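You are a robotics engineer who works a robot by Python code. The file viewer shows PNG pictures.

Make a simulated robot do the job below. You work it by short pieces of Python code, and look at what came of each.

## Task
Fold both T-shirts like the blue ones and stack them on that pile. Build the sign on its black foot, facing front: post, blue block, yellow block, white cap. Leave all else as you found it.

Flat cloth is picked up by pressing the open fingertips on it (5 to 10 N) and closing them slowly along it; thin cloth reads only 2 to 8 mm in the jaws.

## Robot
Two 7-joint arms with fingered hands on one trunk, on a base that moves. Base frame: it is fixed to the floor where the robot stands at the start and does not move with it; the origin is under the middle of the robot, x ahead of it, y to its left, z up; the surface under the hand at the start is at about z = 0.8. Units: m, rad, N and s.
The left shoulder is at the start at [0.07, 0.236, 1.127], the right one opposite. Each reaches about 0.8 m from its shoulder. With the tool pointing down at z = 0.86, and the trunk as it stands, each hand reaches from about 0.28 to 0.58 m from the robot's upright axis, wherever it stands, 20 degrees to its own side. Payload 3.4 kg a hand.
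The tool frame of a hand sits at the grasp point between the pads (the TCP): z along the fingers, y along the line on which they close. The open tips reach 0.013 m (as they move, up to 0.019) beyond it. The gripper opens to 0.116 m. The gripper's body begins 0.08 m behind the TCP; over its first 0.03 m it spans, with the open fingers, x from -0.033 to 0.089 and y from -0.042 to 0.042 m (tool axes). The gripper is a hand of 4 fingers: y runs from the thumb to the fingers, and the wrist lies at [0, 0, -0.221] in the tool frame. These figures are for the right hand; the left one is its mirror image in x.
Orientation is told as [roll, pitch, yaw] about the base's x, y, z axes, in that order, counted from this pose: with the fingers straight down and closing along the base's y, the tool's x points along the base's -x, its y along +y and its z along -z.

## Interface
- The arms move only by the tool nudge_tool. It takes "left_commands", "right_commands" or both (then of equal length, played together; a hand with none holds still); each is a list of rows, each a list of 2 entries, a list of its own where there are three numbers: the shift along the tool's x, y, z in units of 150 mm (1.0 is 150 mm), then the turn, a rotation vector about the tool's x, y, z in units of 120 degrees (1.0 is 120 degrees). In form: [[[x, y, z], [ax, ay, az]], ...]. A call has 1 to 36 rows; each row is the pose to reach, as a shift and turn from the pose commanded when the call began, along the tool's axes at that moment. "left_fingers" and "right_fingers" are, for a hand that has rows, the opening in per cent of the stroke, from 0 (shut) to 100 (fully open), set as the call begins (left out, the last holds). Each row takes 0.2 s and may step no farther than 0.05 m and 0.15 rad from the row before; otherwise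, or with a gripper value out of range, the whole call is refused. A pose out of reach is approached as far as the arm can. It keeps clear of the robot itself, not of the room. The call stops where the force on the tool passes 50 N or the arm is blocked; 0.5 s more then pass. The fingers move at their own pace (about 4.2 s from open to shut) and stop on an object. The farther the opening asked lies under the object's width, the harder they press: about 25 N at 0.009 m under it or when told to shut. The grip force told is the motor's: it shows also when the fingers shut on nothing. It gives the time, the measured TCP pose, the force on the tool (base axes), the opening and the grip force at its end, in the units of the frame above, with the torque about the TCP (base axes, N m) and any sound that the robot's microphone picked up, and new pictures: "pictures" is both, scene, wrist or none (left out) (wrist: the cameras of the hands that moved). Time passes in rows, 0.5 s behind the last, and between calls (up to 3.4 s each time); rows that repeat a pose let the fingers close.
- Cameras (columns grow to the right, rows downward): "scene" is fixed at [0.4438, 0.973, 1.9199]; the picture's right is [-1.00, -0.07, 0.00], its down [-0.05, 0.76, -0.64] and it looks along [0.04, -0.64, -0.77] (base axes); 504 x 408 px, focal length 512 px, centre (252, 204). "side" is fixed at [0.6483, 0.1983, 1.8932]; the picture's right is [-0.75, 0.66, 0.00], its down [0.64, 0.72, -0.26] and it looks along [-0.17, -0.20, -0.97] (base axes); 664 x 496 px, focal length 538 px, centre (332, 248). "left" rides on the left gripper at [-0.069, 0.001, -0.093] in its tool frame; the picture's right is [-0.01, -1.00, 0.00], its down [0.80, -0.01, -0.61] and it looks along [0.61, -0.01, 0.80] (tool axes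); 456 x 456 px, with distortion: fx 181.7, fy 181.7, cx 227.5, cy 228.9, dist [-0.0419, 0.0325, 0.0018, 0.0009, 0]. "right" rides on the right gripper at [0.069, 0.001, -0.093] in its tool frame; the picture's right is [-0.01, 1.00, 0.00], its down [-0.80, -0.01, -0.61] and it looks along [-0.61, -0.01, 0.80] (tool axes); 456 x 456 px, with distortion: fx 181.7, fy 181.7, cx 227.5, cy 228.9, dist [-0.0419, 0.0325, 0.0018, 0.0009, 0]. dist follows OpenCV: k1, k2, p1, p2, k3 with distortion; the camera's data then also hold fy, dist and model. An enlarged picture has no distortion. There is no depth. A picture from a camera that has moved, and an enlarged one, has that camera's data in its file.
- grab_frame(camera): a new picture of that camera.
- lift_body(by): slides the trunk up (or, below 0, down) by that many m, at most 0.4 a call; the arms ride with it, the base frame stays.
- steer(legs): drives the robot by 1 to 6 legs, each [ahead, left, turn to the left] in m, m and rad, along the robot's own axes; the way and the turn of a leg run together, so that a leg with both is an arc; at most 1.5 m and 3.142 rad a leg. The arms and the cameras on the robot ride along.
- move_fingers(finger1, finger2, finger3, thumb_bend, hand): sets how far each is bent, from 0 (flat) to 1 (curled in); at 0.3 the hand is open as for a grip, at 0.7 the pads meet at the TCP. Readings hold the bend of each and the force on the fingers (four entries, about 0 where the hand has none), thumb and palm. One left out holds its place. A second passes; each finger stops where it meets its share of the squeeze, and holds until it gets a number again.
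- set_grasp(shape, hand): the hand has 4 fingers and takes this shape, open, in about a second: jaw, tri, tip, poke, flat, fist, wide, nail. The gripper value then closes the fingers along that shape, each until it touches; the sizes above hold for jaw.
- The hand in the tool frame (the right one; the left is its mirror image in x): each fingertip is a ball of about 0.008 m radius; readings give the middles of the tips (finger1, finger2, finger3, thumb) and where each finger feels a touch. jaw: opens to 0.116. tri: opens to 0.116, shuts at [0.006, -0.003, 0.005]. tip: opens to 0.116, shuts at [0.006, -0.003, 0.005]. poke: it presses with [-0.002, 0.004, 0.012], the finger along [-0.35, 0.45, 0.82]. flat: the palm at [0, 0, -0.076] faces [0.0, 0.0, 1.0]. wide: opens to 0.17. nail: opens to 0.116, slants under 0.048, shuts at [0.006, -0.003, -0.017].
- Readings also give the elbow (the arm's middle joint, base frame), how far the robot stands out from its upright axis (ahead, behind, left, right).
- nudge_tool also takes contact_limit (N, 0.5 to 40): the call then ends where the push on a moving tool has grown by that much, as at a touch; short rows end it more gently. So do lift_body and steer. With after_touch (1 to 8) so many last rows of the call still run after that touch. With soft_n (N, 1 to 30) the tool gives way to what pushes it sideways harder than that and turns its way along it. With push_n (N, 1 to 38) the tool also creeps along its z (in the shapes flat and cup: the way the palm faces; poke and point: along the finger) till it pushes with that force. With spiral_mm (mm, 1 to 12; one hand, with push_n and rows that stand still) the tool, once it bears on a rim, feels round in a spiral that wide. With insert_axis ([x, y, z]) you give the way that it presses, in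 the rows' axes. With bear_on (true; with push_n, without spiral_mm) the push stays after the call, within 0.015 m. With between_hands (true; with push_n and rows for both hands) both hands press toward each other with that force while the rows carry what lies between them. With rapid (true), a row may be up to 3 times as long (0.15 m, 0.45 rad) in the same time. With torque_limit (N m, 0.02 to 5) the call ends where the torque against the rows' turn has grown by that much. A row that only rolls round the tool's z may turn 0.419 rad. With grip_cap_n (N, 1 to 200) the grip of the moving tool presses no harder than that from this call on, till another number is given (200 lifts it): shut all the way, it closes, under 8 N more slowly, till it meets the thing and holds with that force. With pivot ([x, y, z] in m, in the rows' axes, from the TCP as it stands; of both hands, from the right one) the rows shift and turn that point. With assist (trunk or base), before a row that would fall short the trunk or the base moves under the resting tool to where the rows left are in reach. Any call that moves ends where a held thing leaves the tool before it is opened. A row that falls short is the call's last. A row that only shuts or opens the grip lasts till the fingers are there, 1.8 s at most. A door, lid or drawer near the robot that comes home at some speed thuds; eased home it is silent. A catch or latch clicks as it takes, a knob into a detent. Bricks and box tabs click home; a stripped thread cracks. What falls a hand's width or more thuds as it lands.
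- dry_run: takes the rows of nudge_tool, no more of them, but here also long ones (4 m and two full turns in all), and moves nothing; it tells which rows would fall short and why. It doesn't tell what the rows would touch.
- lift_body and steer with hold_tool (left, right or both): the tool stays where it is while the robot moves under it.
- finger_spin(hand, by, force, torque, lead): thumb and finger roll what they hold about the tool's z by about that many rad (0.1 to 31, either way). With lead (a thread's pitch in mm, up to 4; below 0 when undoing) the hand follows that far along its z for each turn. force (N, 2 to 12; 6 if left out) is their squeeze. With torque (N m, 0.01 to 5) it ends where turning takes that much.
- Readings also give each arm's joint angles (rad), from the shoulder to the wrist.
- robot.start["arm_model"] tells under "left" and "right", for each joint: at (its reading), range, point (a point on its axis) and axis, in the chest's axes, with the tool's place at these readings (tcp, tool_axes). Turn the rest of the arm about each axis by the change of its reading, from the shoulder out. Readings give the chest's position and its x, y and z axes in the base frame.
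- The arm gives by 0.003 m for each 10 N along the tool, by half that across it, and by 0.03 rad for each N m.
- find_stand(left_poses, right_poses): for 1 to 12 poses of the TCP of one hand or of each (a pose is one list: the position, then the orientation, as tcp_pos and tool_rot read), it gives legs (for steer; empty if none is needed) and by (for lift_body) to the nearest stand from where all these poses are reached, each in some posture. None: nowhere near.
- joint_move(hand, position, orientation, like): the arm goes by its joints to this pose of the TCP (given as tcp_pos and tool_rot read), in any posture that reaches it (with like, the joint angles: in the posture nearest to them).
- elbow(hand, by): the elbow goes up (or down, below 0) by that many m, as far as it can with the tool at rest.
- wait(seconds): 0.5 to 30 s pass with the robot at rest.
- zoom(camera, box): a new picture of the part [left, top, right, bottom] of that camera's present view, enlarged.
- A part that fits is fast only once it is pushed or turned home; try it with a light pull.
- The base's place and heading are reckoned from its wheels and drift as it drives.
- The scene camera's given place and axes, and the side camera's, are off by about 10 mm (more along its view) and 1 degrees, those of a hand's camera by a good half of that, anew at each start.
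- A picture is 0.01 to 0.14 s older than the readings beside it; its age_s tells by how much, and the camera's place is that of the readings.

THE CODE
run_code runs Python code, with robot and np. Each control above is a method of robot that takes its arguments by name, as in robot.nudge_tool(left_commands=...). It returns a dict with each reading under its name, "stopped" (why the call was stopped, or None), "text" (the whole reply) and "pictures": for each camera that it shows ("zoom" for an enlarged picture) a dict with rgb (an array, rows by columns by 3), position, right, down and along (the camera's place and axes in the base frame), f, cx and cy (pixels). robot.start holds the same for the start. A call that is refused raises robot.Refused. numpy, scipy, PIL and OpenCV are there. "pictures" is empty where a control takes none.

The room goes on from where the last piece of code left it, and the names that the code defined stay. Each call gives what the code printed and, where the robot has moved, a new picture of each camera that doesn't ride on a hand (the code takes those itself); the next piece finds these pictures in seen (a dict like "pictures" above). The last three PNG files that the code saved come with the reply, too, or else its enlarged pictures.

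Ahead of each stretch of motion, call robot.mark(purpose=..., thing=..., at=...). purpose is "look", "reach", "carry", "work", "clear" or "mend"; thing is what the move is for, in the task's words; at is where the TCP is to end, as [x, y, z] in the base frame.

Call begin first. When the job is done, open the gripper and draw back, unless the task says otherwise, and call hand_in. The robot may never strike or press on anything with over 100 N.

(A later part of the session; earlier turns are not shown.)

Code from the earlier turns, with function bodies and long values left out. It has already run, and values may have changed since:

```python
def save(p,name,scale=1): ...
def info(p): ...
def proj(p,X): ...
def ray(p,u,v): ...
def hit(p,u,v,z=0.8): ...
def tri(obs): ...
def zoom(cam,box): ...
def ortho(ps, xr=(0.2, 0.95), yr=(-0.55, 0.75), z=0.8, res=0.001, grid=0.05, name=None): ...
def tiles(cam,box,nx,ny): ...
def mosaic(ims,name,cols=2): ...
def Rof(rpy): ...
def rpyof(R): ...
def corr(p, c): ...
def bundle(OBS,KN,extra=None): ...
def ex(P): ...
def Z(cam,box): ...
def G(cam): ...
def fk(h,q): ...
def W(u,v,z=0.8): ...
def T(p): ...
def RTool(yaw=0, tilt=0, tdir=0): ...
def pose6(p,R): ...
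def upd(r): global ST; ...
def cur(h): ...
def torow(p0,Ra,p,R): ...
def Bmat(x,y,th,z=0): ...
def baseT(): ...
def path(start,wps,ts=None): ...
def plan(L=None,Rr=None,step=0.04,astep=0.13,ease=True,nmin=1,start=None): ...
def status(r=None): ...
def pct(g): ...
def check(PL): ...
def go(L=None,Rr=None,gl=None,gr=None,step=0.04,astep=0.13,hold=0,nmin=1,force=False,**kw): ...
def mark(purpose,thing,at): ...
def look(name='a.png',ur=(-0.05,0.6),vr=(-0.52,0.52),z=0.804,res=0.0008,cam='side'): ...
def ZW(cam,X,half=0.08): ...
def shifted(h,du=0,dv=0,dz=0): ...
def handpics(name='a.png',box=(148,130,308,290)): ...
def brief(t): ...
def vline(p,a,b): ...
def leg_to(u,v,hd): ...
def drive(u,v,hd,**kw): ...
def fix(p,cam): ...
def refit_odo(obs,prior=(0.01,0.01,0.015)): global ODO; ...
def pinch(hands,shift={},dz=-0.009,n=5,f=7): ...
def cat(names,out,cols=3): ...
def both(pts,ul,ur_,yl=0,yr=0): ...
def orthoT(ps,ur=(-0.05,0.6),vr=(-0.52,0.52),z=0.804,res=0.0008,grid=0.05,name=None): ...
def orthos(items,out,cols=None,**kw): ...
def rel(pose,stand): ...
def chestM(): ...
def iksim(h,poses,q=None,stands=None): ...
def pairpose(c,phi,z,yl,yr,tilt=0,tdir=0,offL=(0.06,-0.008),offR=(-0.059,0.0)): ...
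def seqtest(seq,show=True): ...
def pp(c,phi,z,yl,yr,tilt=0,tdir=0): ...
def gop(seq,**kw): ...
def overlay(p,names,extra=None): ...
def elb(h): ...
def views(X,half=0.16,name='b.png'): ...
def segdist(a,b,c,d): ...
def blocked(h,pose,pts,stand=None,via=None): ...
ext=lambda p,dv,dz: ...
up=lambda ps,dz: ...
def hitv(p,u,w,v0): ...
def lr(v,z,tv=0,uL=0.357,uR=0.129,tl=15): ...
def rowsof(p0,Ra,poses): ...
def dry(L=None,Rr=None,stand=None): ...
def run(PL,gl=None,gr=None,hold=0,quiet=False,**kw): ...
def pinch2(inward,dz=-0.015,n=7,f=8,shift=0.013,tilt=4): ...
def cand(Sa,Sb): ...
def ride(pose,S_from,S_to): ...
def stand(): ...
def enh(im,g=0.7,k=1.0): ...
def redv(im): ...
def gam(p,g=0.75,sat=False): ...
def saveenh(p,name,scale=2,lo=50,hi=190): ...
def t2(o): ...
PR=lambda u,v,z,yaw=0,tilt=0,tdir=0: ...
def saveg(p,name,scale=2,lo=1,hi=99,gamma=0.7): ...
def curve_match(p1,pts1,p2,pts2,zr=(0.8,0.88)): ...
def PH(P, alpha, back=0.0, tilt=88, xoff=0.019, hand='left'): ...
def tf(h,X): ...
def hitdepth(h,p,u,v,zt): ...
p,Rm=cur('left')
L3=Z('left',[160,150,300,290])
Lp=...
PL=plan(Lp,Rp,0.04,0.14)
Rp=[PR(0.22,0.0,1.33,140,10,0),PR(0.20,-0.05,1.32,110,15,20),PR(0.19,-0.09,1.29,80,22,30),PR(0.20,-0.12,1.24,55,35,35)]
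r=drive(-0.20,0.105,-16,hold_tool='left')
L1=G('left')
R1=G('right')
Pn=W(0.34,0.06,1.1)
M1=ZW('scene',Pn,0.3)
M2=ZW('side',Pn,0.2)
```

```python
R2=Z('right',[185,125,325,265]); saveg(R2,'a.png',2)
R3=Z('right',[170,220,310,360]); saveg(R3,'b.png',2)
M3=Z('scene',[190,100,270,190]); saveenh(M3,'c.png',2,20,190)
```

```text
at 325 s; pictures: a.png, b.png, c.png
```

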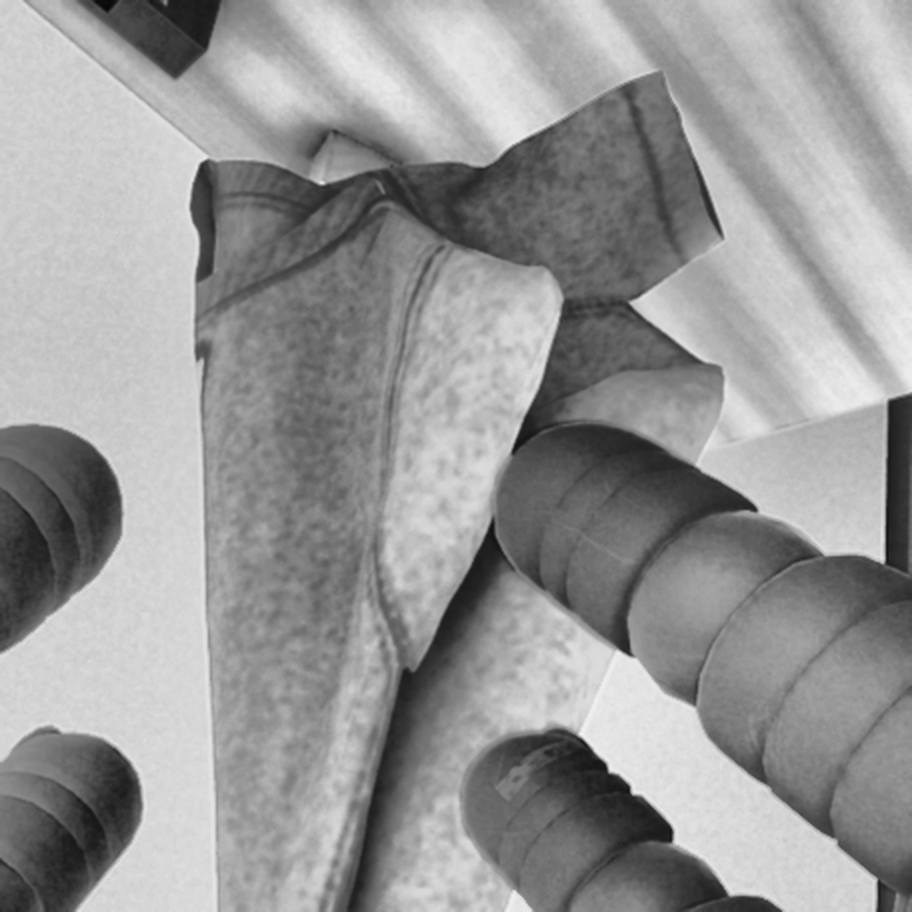

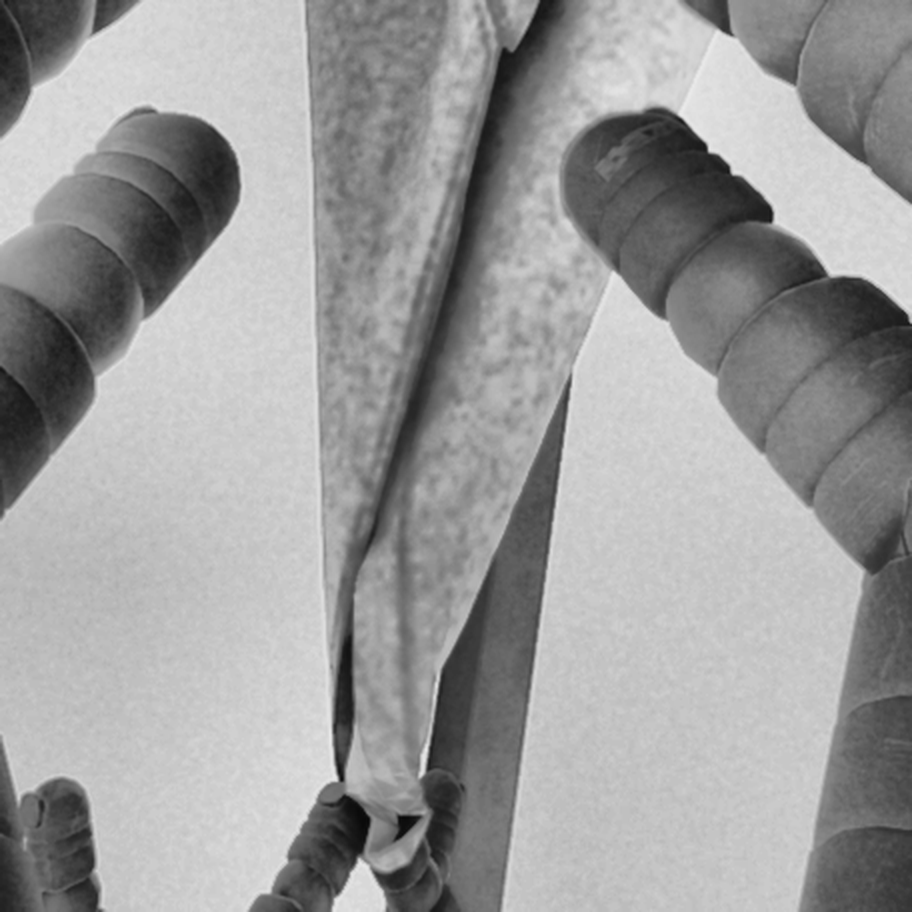

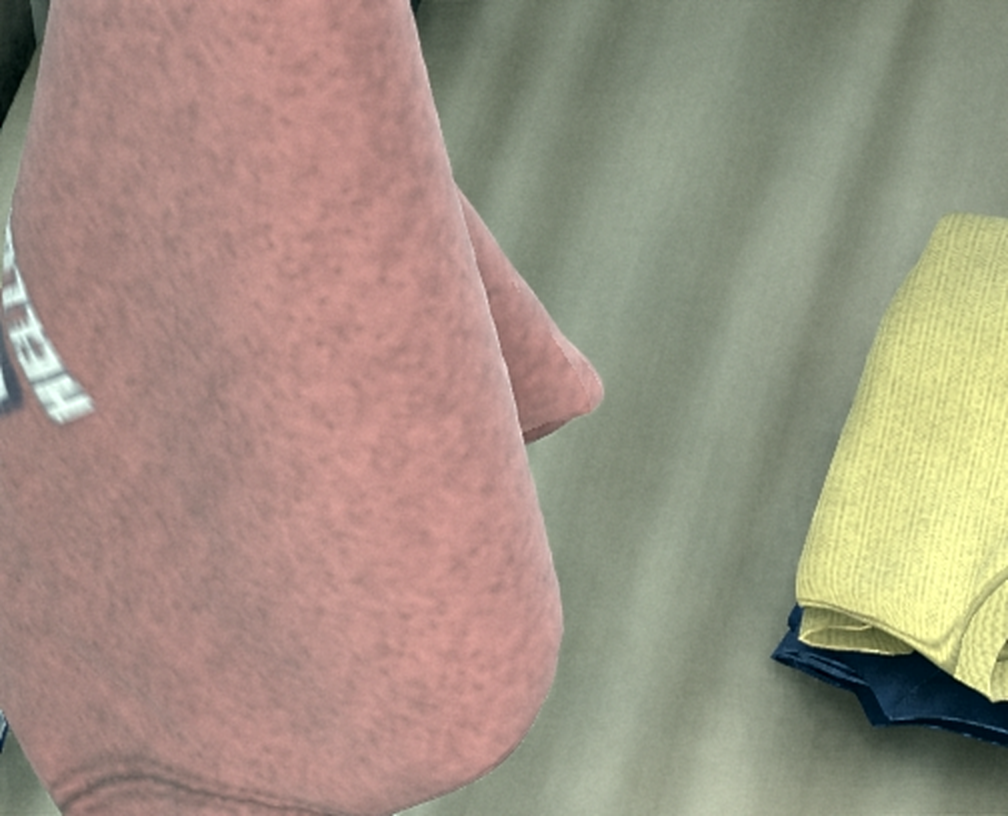

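```python
R2=Z('right',[185,125,325,265]); M3=Z('scene',[190,100,270,190]); L4=Z('left',[185,115,275,275])
for k,o in {'bulge':[(R2,558,285),(M3,603,392)],'bulge_lo':[(R2,545,268),(M3,590,412)],'nearbulge':[(R2,722,368),(M3,555,680)]}.items():
    r=t2(o); print(k,np.round(T(r[0]),3),np.round(r[1],1).tolist())
print('fold line')
curve_match(M3,[(590,365),(560,325),(520,275),(480,220),(458,185)],R2,[(558,285),(545,370),(510,460),(490,530),(450,600),(412,670)],(0.9,1.2))
print('edge')
curve_match(M3,[(570,422),(545,435),(527,444)],R2,[(545,268),(500,262),(440,243),(410,215),(385,195)],(0.88,1.1))
saveg(R2,'a.png',2); saveenh(L4,'b.png',2,20,190)
S7=ZW('side',W(0.32,0.02,1.0),0.1); saveenh(S7,'c.png',1.5,20,190)
```

```text
bulge [0.274 0.031 1.045] [[-0.0, 0.0], [0.0, 0.1]]
bulge_lo [0.278 0.03  1.037] [[1.2, -0.7], [-1.1, -0.8]]
nearbulge [0.269 0.116 1.023] [[-0.6, 0.3], [0.6, 0.5]]
fold line
(590, 365) [0.277 0.034 1.057] 0.6
(560, 325) [0.284 0.039 1.075] 0.4
(520, 275) [0.293 0.043 1.094] 0.5
(480, 220) [0.303 0.046 1.115] 1.1
(458, 185) [0.308 0.046 1.126] 0.9
edge
(570, 422) [0.283 0.033 1.033] 0.9
(545, 435) [0.29  0.034 1.028] 0.1
(527, 444) [0.294 0.035 1.025] 0.7
at 325 s; pictures: a.png, b.png, c.png
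```

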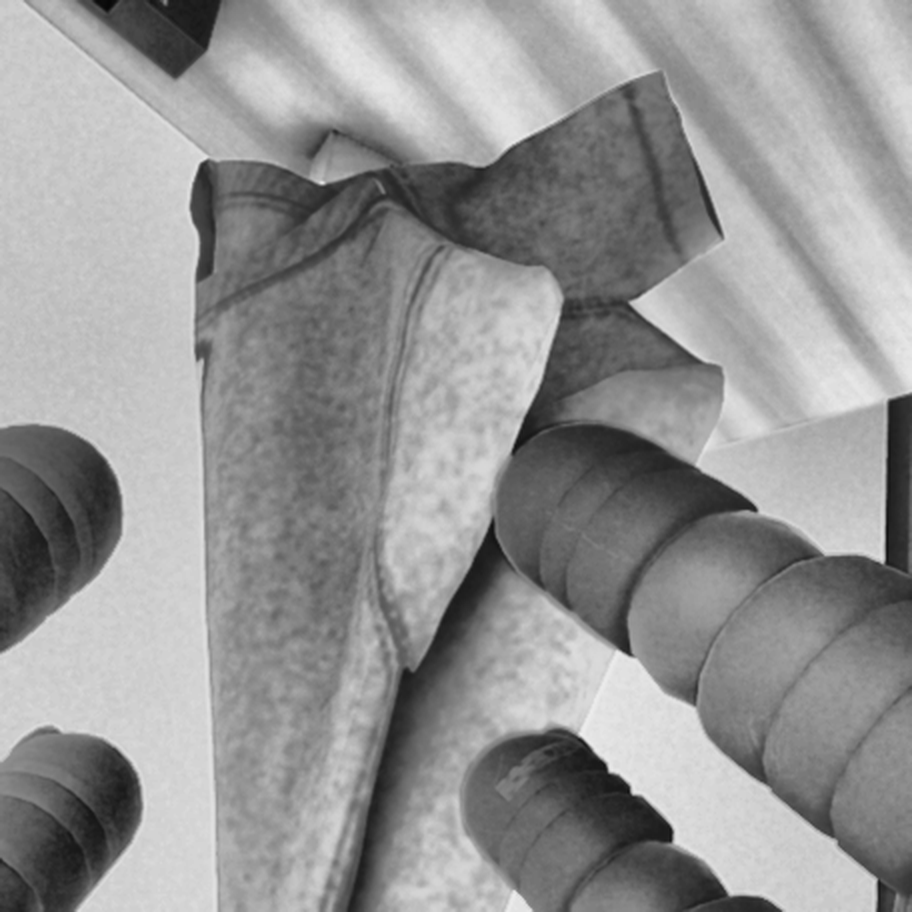

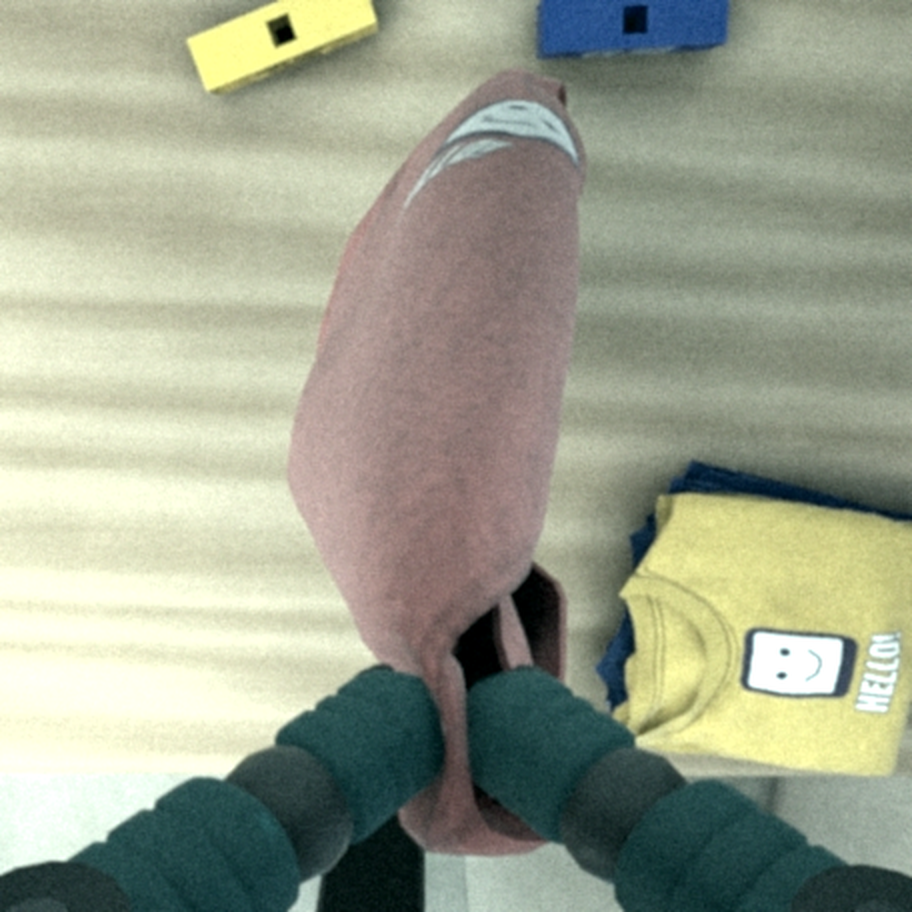

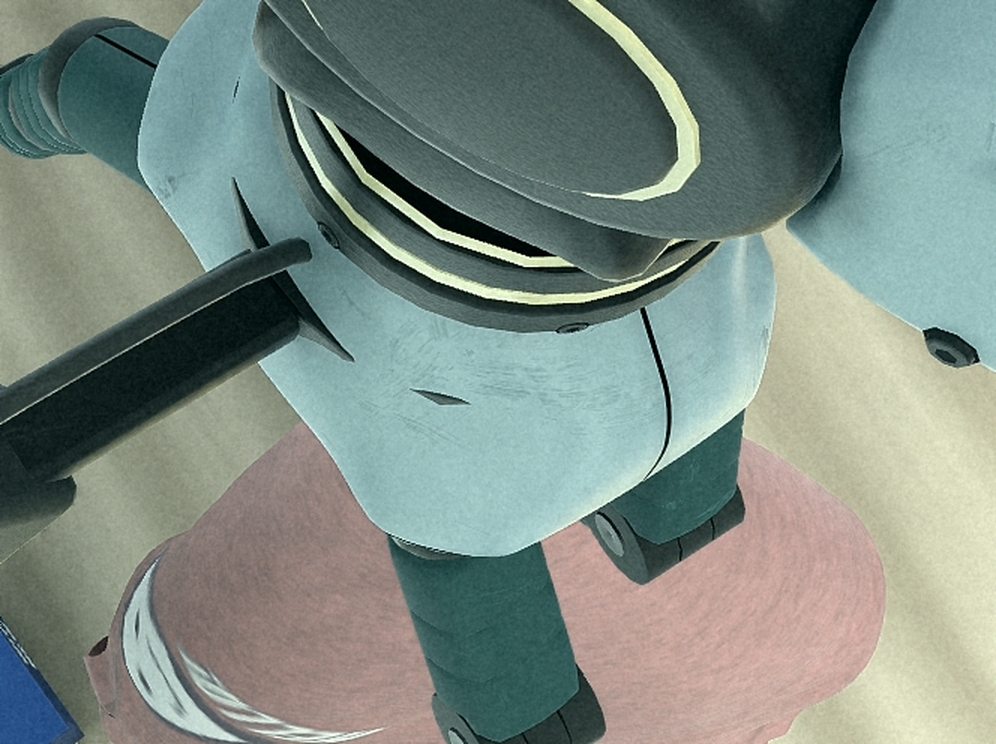

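```python
Qc=np.array([0.296,0.034,1.064])
def PQ(back,az=12,tilt=66,P=None):
    Rm=RTool(az,tilt,az); P=Qc if P is None else P
    return (W(*P)-Rm@np.array([0,0,0.005+back]),Rm)
Rp=[PR(0.20,-0.04,1.16,30,52,22),PQ(0.055)]
print(iksim('right',Rp+[PQ(0)]))
mark('reach','red T-shirt',W(*Qc))
r=go(Rr=Rp,gr=0.036)
print(elb('right'))
R4=Z('right',[150,110,310,290]); saveg(R4,'a.png',2)
M3=Z('scene',[205,105,285,185]); saveenh(M3,'b.png',2,20,190)
```

```text
[(array([ 1.23635321,  0.89691062, -1.7731048 ,  2.37070865,  0.2345496 ,
       -0.93039405, -0.47782472]), array([-0.07787679, -0.38050323,  1.35752909]), np.float64(4.862596364957963e-06), np.float64(0.1425613474789449)), (array([ 0.83717243,  0.51692297, -1.73347046,  1.97078369, -0.42855612,
       -1.06888267, -0.01620057]), array([-0.05057521, -0.29899473,  1.2543343 ]), np.float64(1.823165379428419e-05), np.float64(0.5424863075054911)), (array([ 0.85455845,  0.39205523, -1.70623865,  1.7281949 , -0.40323362,
       -0.94810283,  0.01564405]), array([-0.02974403, -0.27131902,  1.25042425]), np.float64(5.437665725507078e-06), np.float64(0.7850750955288188))]
left T [0.3695 0.0692 1.37  ] z-ax [ 0.21 -0.   -0.98] y-ax [0. 1. 0.] F [-0.3 -0.2 -0.6] gap 0.1264 grip 0.1 q [2.23, 0.39, -2.03, 1.36, -1.13, 1.45, -0.46]
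right T [0.2432 0.0233 1.0883] z-ax [ 0.89  0.19 -0.41] y-ax [-0.21  0.98 -0.  ] F [0.6 1.1 0.7] gap 0.0351 grip 0.0 q [0.84, 0.53, -1.73, 1.98, -0.43, -1.07, -0.02]
   right joints allow a turn about the tool's z of : [4.363, -3.84]
t 327.6 base (array([-0.1979,  0.1054]), np.float64(-15.92), 1.427)
[-0.05251656 -0.29814032  1.256     ]
at 328 s; pictures: scene, side, a.png, b.png
```

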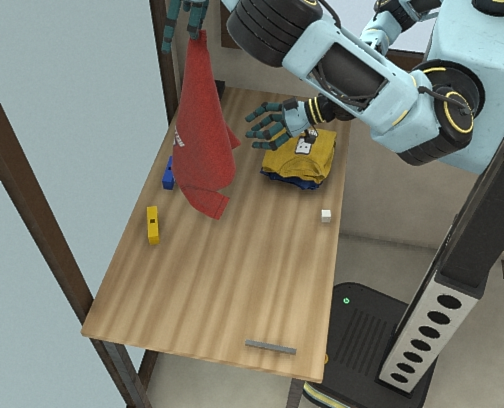

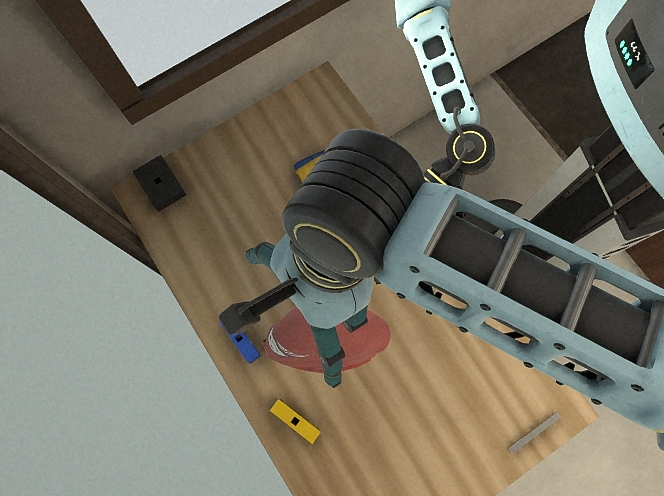

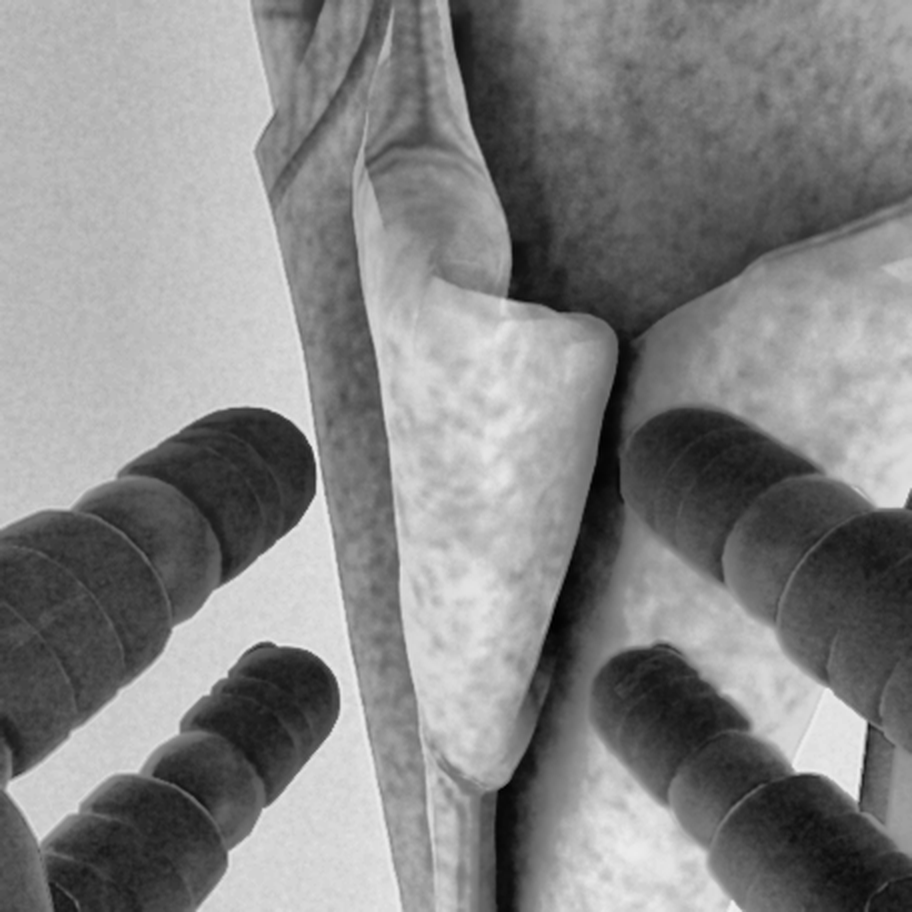

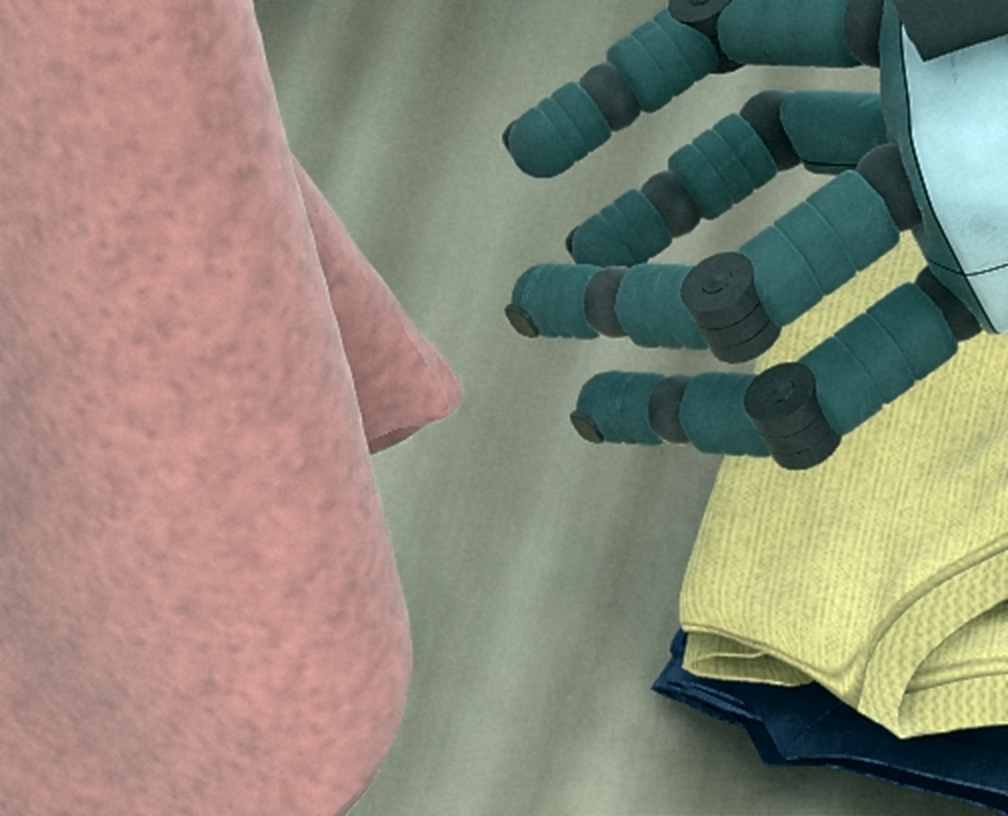

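```python
for k,o in {'tip':[(R4,612,335),(M3,460,395)],'tip3':[(R4,612,335),(M3,460,395),(R2,558,285)],'lo':[(R4,565,315),(M3,445,416)],'armh':[(R4,368,165),(R2,440,245)],'pit':[(R4,497,790),(R2,412,670)],'kink':[(R4,433,280),(M3,418,428)],'slot':[(R4,635,343),(R2,540,415)]}.items():
    r=t2(o); print(k,np.round(T(r[0]),3),np.round(tf('right',r[0]),3),np.round(r[1],1).tolist())
def hitdepth(h,p,u,v,zt):
    pp_,Rm=cur(h); o=np.array(p['position'])
    d=np.array(p['along'])+np.array(p['right'])*(u-p['cx'])/p['f']+np.array(p['down'])*(v-p['cy'])/p['f']
    ot=Rm.T@(o-pp_); dt=Rm.T@d
    return ot+dt*(zt-ot[2])/dt[2]
for px in [(612,335),(385,335),(590,470),(397,470),(550,640),(405,640),(497,790),(630,470),(580,640)]:
    print(px,[np.round(hitdepth('right',R4,px[0]/2,px[1]/2,z)[:2],3) for z in (0.04,0.055,0.07,0.09)])
```

```text
tip [0.27  0.049 1.055] [0.017 0.02  0.042] [[-11.7, 11.6], [1.8, 10.1]]
tip3 [0.272 0.041 1.049] [0.023 0.011 0.045] [[-39.3, -11.0], [1.0, 7.3], [12.3, 14.3]]
lo [0.275 0.046 1.05 ] [0.021 0.016 0.049] [[-2.6, 2.7], [0.3, 2.4]]
armh [0.315 0.022 1.019] [ 0.035 -0.017  0.092] [[-2.5, -2.4], [0.6, 1.9]]
pit [0.326 0.051 1.151] [-0.092  0.009  0.053] [[-0.8, -0.7], [0.5, 0.5]]
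kink [0.285 0.032 1.039] [ 0.027 -0.     0.059] [[11.8, -12.7], [-1.0, -11.2]]
slot [0.31  0.075 1.051] [0.003 0.036 0.085] [[0.8, 0.7], [-0.4, -0.5]]
(612, 335) [array([0.021, 0.022]), array([0.016, 0.025]), array([0.01 , 0.028]), array([0.002, 0.032])]
(385, 335) [array([ 0.022, -0.011]), array([ 0.016, -0.012]), array([ 0.01 , -0.013]), array([ 0.003, -0.014])]
(590, 470) [array([-0.001,  0.021]), array([-0.009,  0.024]), array([-0.017,  0.027]), array([-0.028,  0.03 ])]
(397, 470) [array([-0.001, -0.01 ]), array([-0.009, -0.011]), array([-0.017, -0.012]), array([-0.028, -0.013])]
(550, 640) [array([-0.036,  0.017]), array([-0.049,  0.019]), array([-0.061,  0.022]), array([-0.078,  0.025])]
(405, 640) [array([-0.036, -0.01 ]), array([-0.049, -0.01 ]), array([-0.061, -0.011]), array([-0.077, -0.012])]
(497, 790) [array([-0.078,  0.009]), array([-0.095,  0.01 ]), array([-0.112,  0.011]), array([-0.135,  0.013])]
(630, 470) [array([-0.001,  0.028]), array([-0.009,  0.031]), array([-0.017,  0.035]), array([-0.029,  0.039])]
(580, 640) [array([-0.036,  0.023]), array([-0.049,  0.026]), array([-0.061,  0.029]), array([-0.078,  0.032])]
at 328 s; pictures: none, as the robot has not moved
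```

```python
p,Rm=cur('right')
r=go(Rr=[(p+Rm@np.array([-0.008,0.007,0.028]),Rm),(p+Rm@np.array([-0.009,0.007,0.059]),Rm)],gr=0.044,step=0.012,quiet=True)
R5=Z('right',[140,110,320,290]); saveg(R5,'a.png',2)
M3=Z('scene',[205,105,285,185]); saveenh(M3,'b.png',2,20,190)
```

```text
at 330 s; pictures: scene, side, a.png, b.png
```

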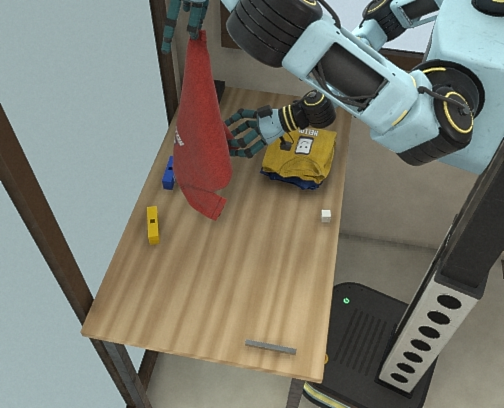

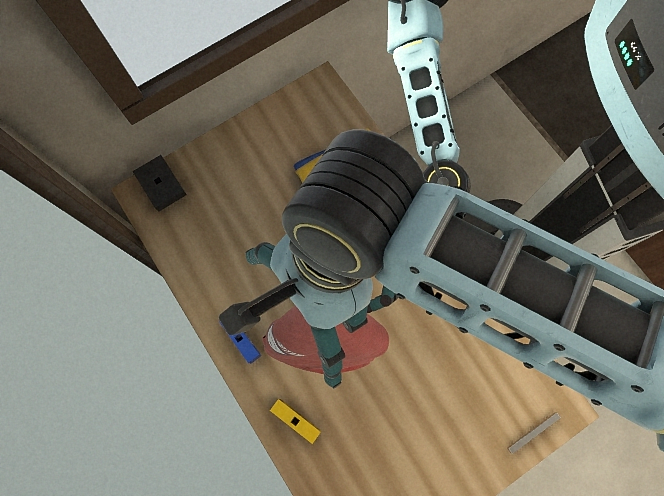

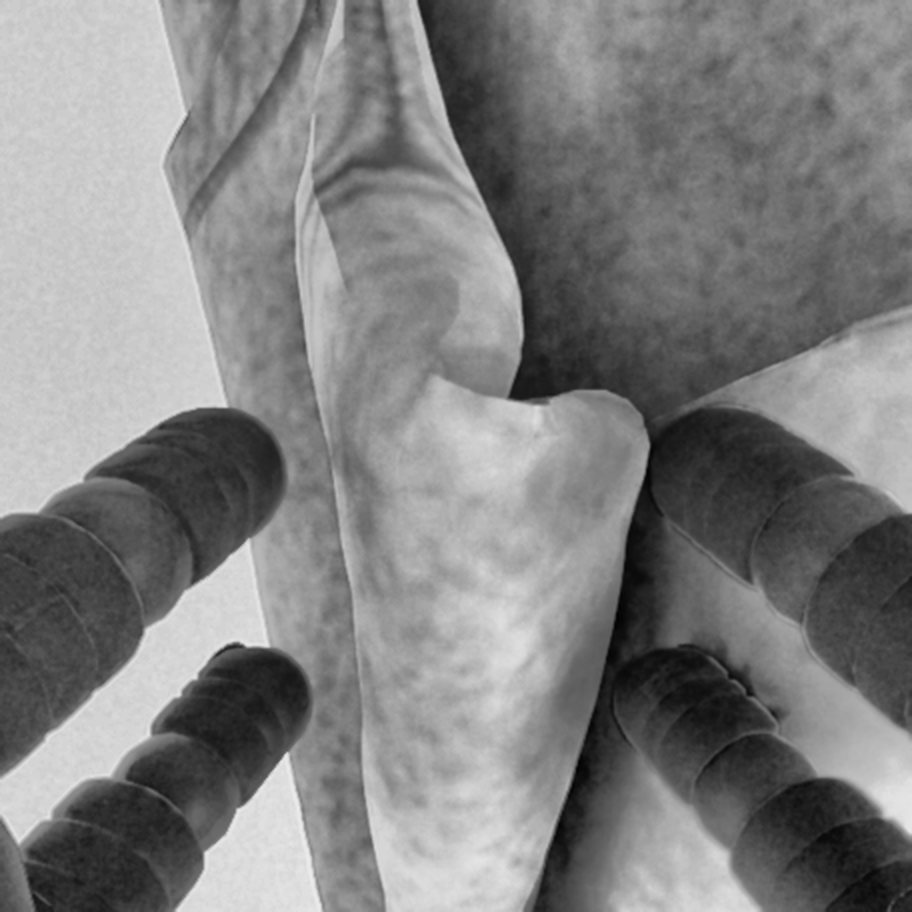

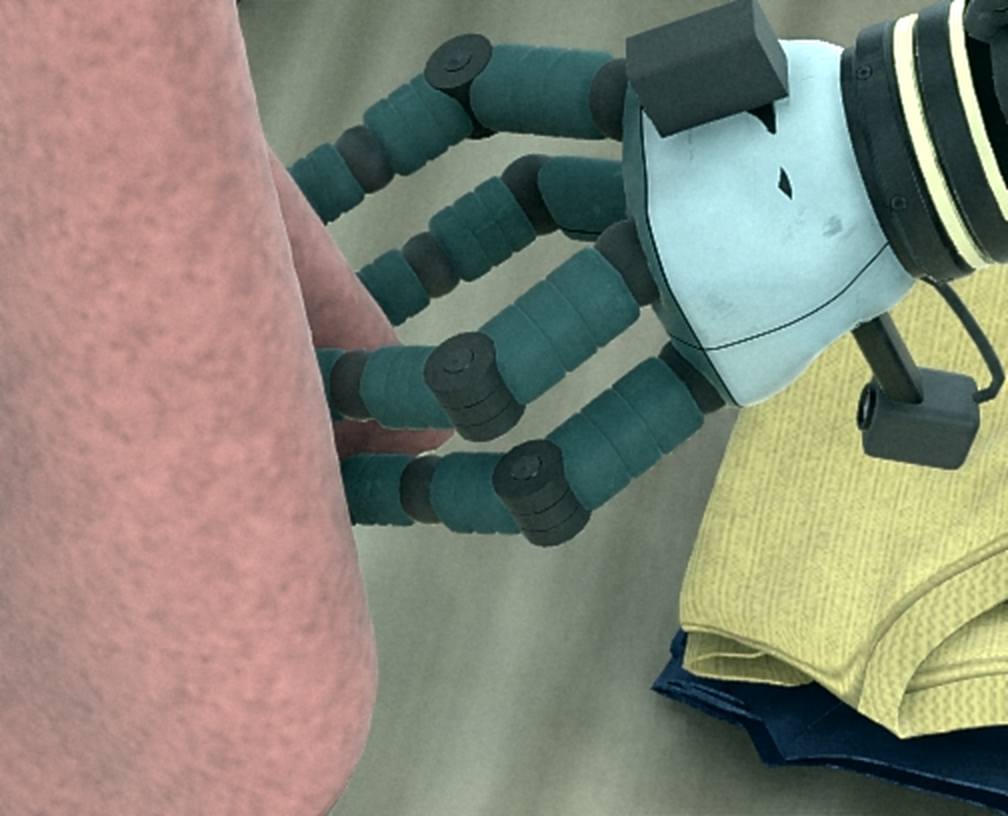

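```python
p,Rm=cur('right')
r=go(Rr=[(p+Rm@np.array([-0.001,0.0,-0.003]),Rm)],gr=0.0,step=0.001,hold=6)
print(r['right_fingertips'])
R5=Z('right',[140,110,320,290]); saveg(R5,'a.png',2)
# reach tests for the hang and the lay
def LP(u,v,z,tilt=0,tdir=0,yaw=-90):
    Rm=RTool(yaw,tilt,tdir); return (W(u,v,z)-Rm@np.array([0.019,0,0.003]),Rm)
def RP(u,v,z,tilt=0,tdir=0,yaw=90):
    Rm=RTool(yaw,tilt,tdir); return (W(u,v,z)-Rm@np.array([0.0,0,0.005]),Rm)
seq=[((LP(0.33,0.22,1.33,12,0,-40),RP(0.26,-0.03,1.15,40,20,40)),(-0.198,0.105,-16,1.427)),
     ((LP(0.24,0.36,1.27,20,0,-80),RP(0.24,0.0,1.27,20,20,80)),(-0.22,0.19,0,1.427)),
     ((LP(0.17,0.41,1.24,15,0,-88),RP(0.17,0.05,1.24,15,0,88)),(-0.24,0.21,0,1.427)),
     ((LP(0.25,0.41,1.05,15,0,-88),RP(0.25,0.05,1.05,15,0,88)),(-0.2,0.21,0,1.3)),
     ((LP(0.39,0.41,0.90,20,0,-88),RP(0.39,0.05,0.93,20,0,88)),(-0.14,0.18,0,1.15)),
     ((LP(0.32,0.41,0.825,0,0,-88),RP(0.28,0.05,0.83,0,0,88)),(-0.14,0.18,0,1.15))]
print(seqtest(seq))
```

```text
left T [0.3697 0.0696 1.37  ] z-ax [ 0.21 -0.   -0.98] y-ax [0. 1. 0.] F [-0.2 -0.3 -0.4] gap 0.1264 grip 0.0 q [2.23, 0.39, -2.03, 1.36, -1.13, 1.45, -0.46]
right T [0.2956 0.0424 1.0742] z-ax [ 0.89  0.2  -0.41] y-ax [-0.21  0.98 -0.  ] F [0.7 0.8 0.2] gap 0.0 grip 25.5 q [0.85, 0.38, -1.68, 1.74, -0.37, -0.96, -0.03]
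   right joints allow a turn about the tool's z of : [3.491, -3.84]
t 334.3 base (array([-0.1979,  0.1053]), np.float64(-15.92), 1.427)
[[0.0195, 0.0102, 0.006], [-0.019, 0.0083, 0.0062], [-0.0186, -0.0076, 0.0059], [0.018, -0.006, 0.0069]]
every row is in reach
1 L [ 2.32  0.9  -2.1   1.83 -1.31  1.46 -1.18] [0.13 0.46 1.55] R [ 1.44  0.66 -1.78  2.08  0.71 -0.96 -0.83] [-0.02 -0.34  1.39]
2 L [ 2.21  0.8  -2.08  2.12 -1.54  1.22 -1.7 ] [0.02 0.6  1.54] R [ 1.9   1.1  -1.74  2.16  1.53 -1.33 -1.89] [-0.01 -0.28  1.47]
3 L [ 2.23  0.96 -2.14  2.3  -1.56  1.24 -1.84] [-0.02  0.66  1.52] R [ 1.89  0.96 -1.78  2.28  1.49 -1.42 -1.78] [-0.   -0.24  1.48]
4 L [ 2.06  0.86 -2.22  2.14 -1.7   1.09 -1.84] [0.05 0.64 1.38] R [ 1.76  0.88 -1.88  2.12  1.33 -1.29 -1.83] [ 0.06 -0.22  1.33]
5 L [ 2.    0.82 -2.21  1.88 -1.71  1.   -2.03] [0.12 0.6  1.22] R [ 1.77  0.68 -1.82  1.83  1.36 -1.27 -1.91] [ 0.15 -0.21  1.19]
6 L [ 1.85  0.77 -2.23  1.8  -1.47  1.07 -2.17] [0.14 0.59 1.19] R [ 1.6   0.7  -1.9   1.92  1.49 -1.27 -1.88] [ 0.15 -0.21  1.15]
None
at 334 s; pictures: scene, side, a.png
```

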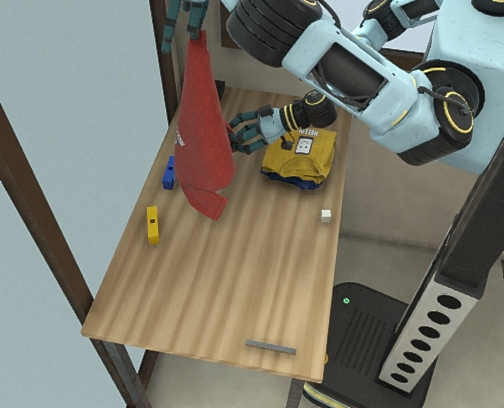

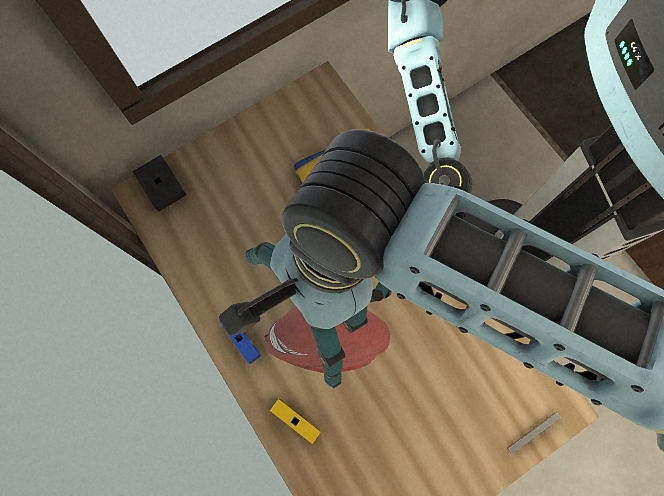

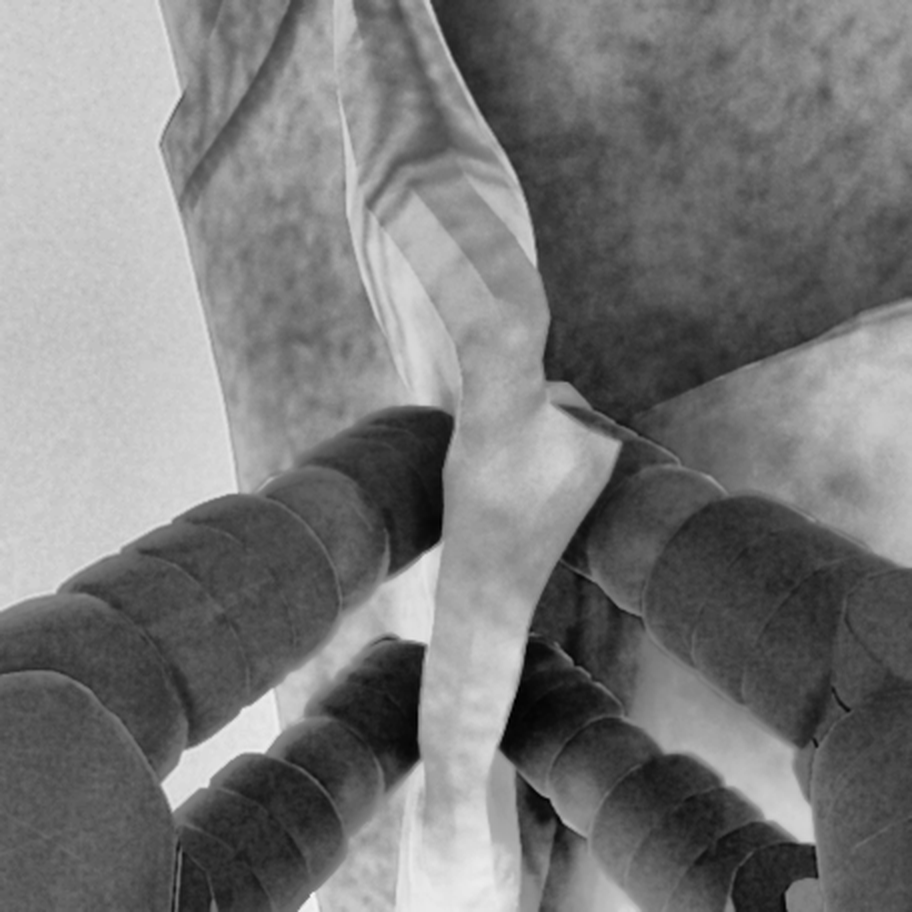

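```python
print('start pos in T',T(np.array([0,0,0.])))
s=G('side'); c=G('scene'); l=G('left')
for nm,p,pts in (('side',s,[(663,0),(663,248),(663,495),(500,495)]),('scene',c,[(503,407),(503,300),(400,407)])):
    print(nm,[np.round(T(hit(p,u,v,0.0))[:2],2) for u,v in pts])
save(l,'a.png',2)
saveenh(L1,'b.png',2,0,220)
```

```text
start pos in T [-0.21900987 -0.12538311  0.        ]
side [array([-1.59, -0.39]), array([-0.86,  0.39]), array([-0.3,  1. ]), array([0.14, 0.71])]
scene [array([-0.73,  0.14]), array([-0.78, -0.32]), array([-0.36,  0.21])]
at 334 s; pictures: a.png, b.png
```

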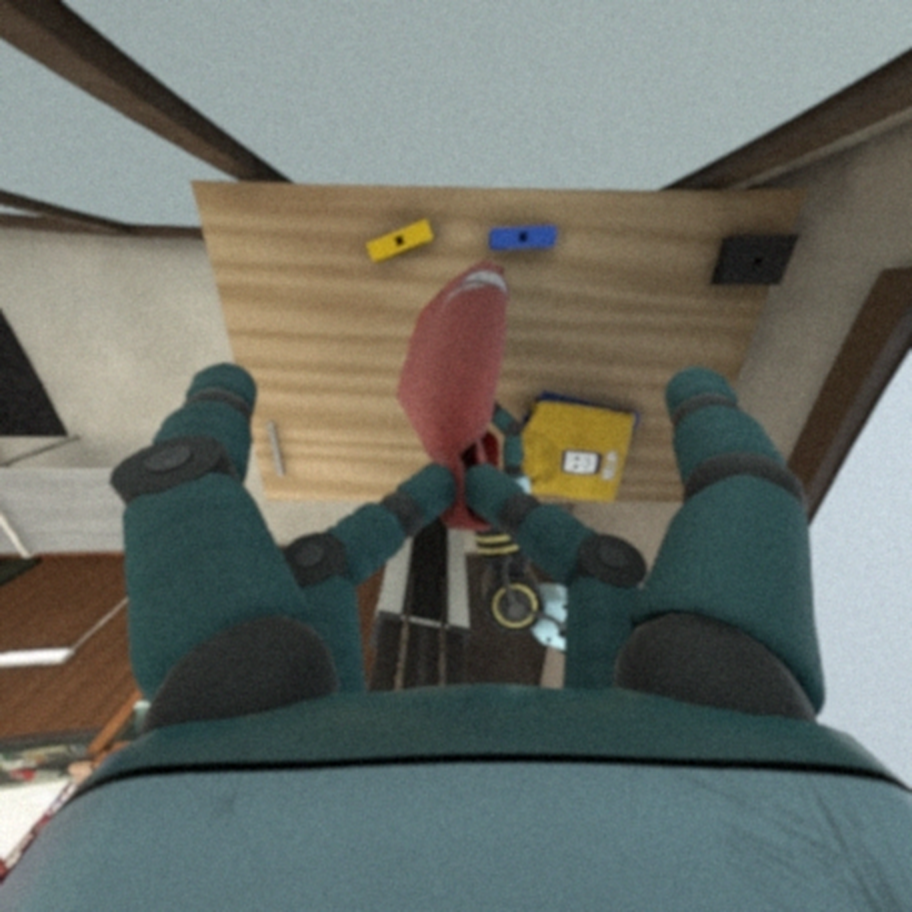

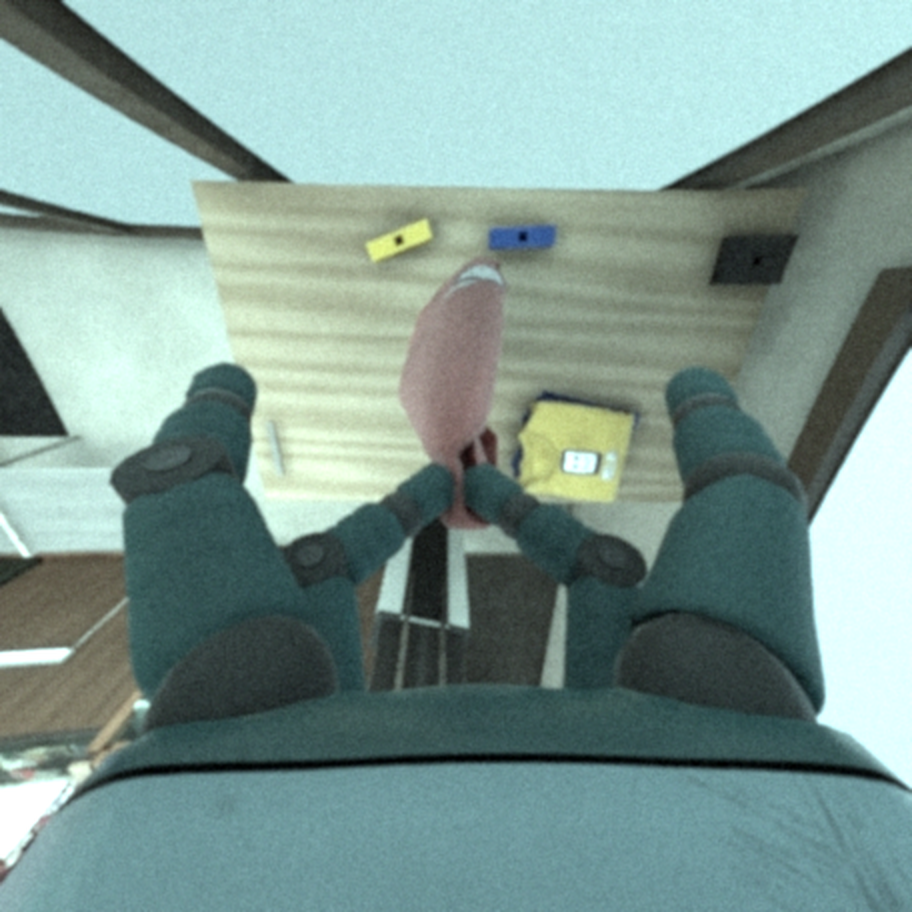

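```python
print([np.round(T(hit(l,u/2,v/2,0.0))[:2],2) for u,v in [(60,556),(110,555),(480,553),(550,556),(260,560)]])
print([np.round(T(hit(s,u,v,0.0))[:2],2) for u,v in [(640,262),(660,250),(495,72),(440,110),(600,320)]])
save(Z('side',[430,0,664,400]),'a.png',1.6)
save(Z('left',[0,230,200,440]),'b.png',1.6)
```

```text
[array([-0.85,  2.04]), array([-0.85,  1.81]), array([-0.82, -0.09]), array([-0.84, -0.46]), array([-0.88,  1.05])]
[array([-0.76,  0.38]), array([-0.85,  0.39]), array([-0.81, -0.52]), array([-0.53, -0.5 ]), array([-0.5 ,  0.46])]
at 334 s; pictures: a.png, b.png
```

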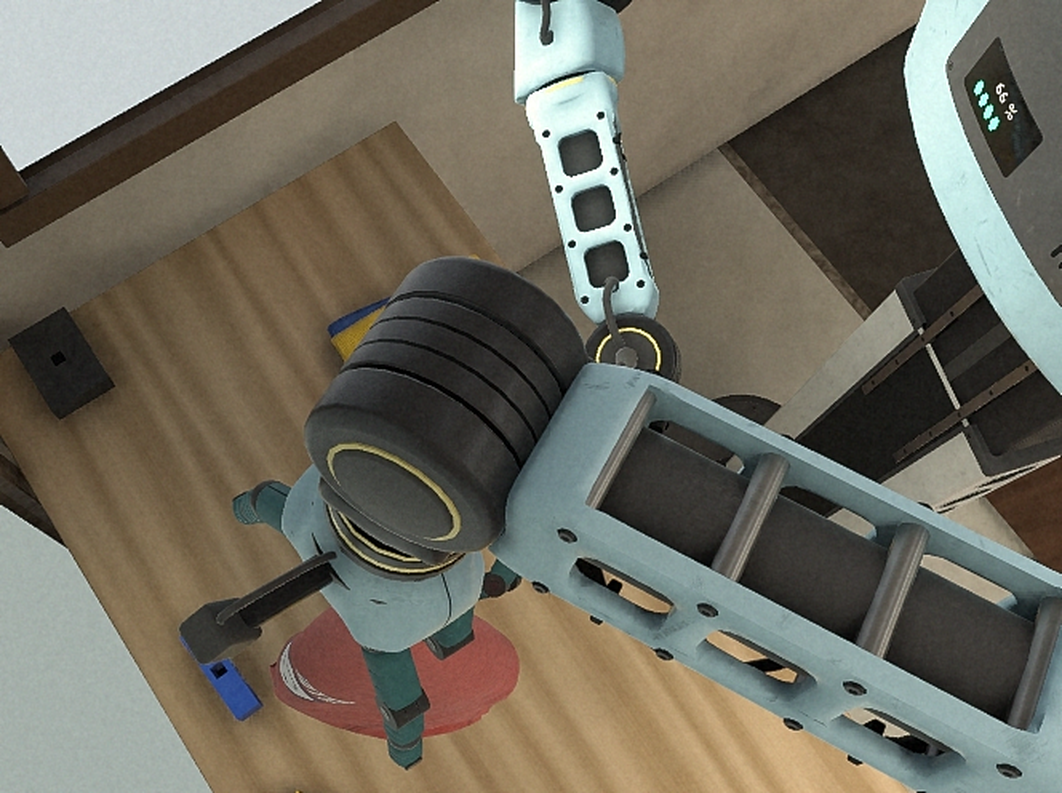

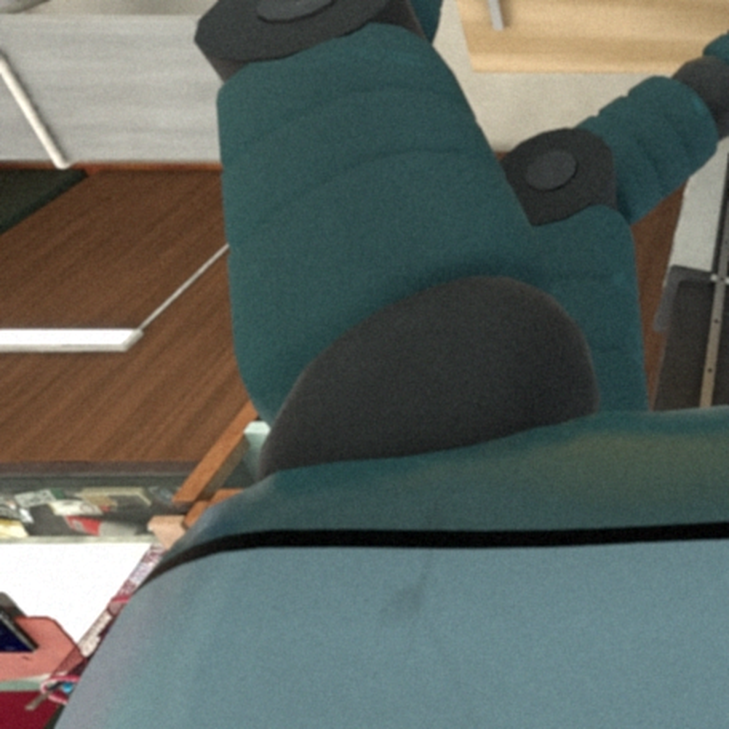

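```python
mark('work','red T-shirt',W(0.11,0.115,1.29))
r=drive(-0.325,0.20,0)
def pin(h):
    p,Rm=cur(h); return T(p+Rm@np.array([0.019 if h=='left' else 0,0,0.003 if h=='left' else 0.005]))
print(pin('left'),pin('right'),np.linalg.norm(pin('left')-pin('right')))
Lp=[LP(0.175,0.36,1.345,12,10,-20),LP(0.145,0.39,1.31,10,0,-55),LP(0.11,0.40,1.275,8,0,-88)]
Rp=[RP(0.15,0.20,1.105,52,38,45),RP(0.125,0.135,1.18,32,45,66),RP(0.11,0.115,1.295,12,20,88)]
r=go(L=Lp,Rr=Rp,step=0.03,astep=0.11)
Pn=W(0.11,0.22,1.05)
M1=ZW('scene',Pn,0.3); saveenh(M1,'b.png',2,20,190)
M2=ZW('side',Pn,0.26); saveenh(M2,'c.png',1.6,20,190)
mosaic([G('left')['rgb'],G('right')['rgb']],'a.png')
```

```text
leg [-0.139  0.076  0.278]
left T [0.2317 0.321  1.3698] z-ax [ 0.2   0.06 -0.98] y-ax [-0.27  0.96  0.  ] F [-0.5 -0.1 -0.5] gap 0.1264 grip 0.1 q [2.23, 0.39, -2.03, 1.36, -1.13, 1.45, -0.45]
right T [0.1678 0.274  1.0742] z-ax [ 0.81  0.42 -0.41] y-ax [-0.46  0.89 -0.  ] F [0.8 0.8 0.5] gap 0.0 grip 25.0 q [0.85, 0.38, -1.68, 1.74, -0.38, -0.97, -0.02]
t 336.7 base (array([-0.3259,  0.2033]), np.float64(-0.34), 1.427)
[0.21444501 0.31608468 1.3629411 ] [0.1718897  0.27614111 1.07216672] 0.296574074599469
left T [0.1099 0.3801 1.2782] z-ax [ 0.14 -0.   -0.99] y-ax [0.99 0.04 0.14] F [-0.6  0.1  0. ] gap 0.1264 grip 0.1 q [2.16, 0.9, -1.99, 2.08, -1.36, 1.39, -2.0]
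right T [0.1086 0.1151 1.3006] z-ax [ 0.19  0.07 -0.98] y-ax [-0.98  0.04 -0.19] F [ 0.   0.6 -0.7] gap 0.0 grip 24.7 q [2.05, 0.68, -1.78, 2.02, 1.77, -1.38, -1.8]
   left joints allow a turn about the tool's z of : [0.873, -5.061]
   right joints allow a turn about the tool's z of : [5.236, -1.222]
t 342.1 base (array([-0.3259,  0.2033]), np.float64(-0.34), 1.4273)
at 344 s; pictures: scene, side, b.png, c.png, a.png
```

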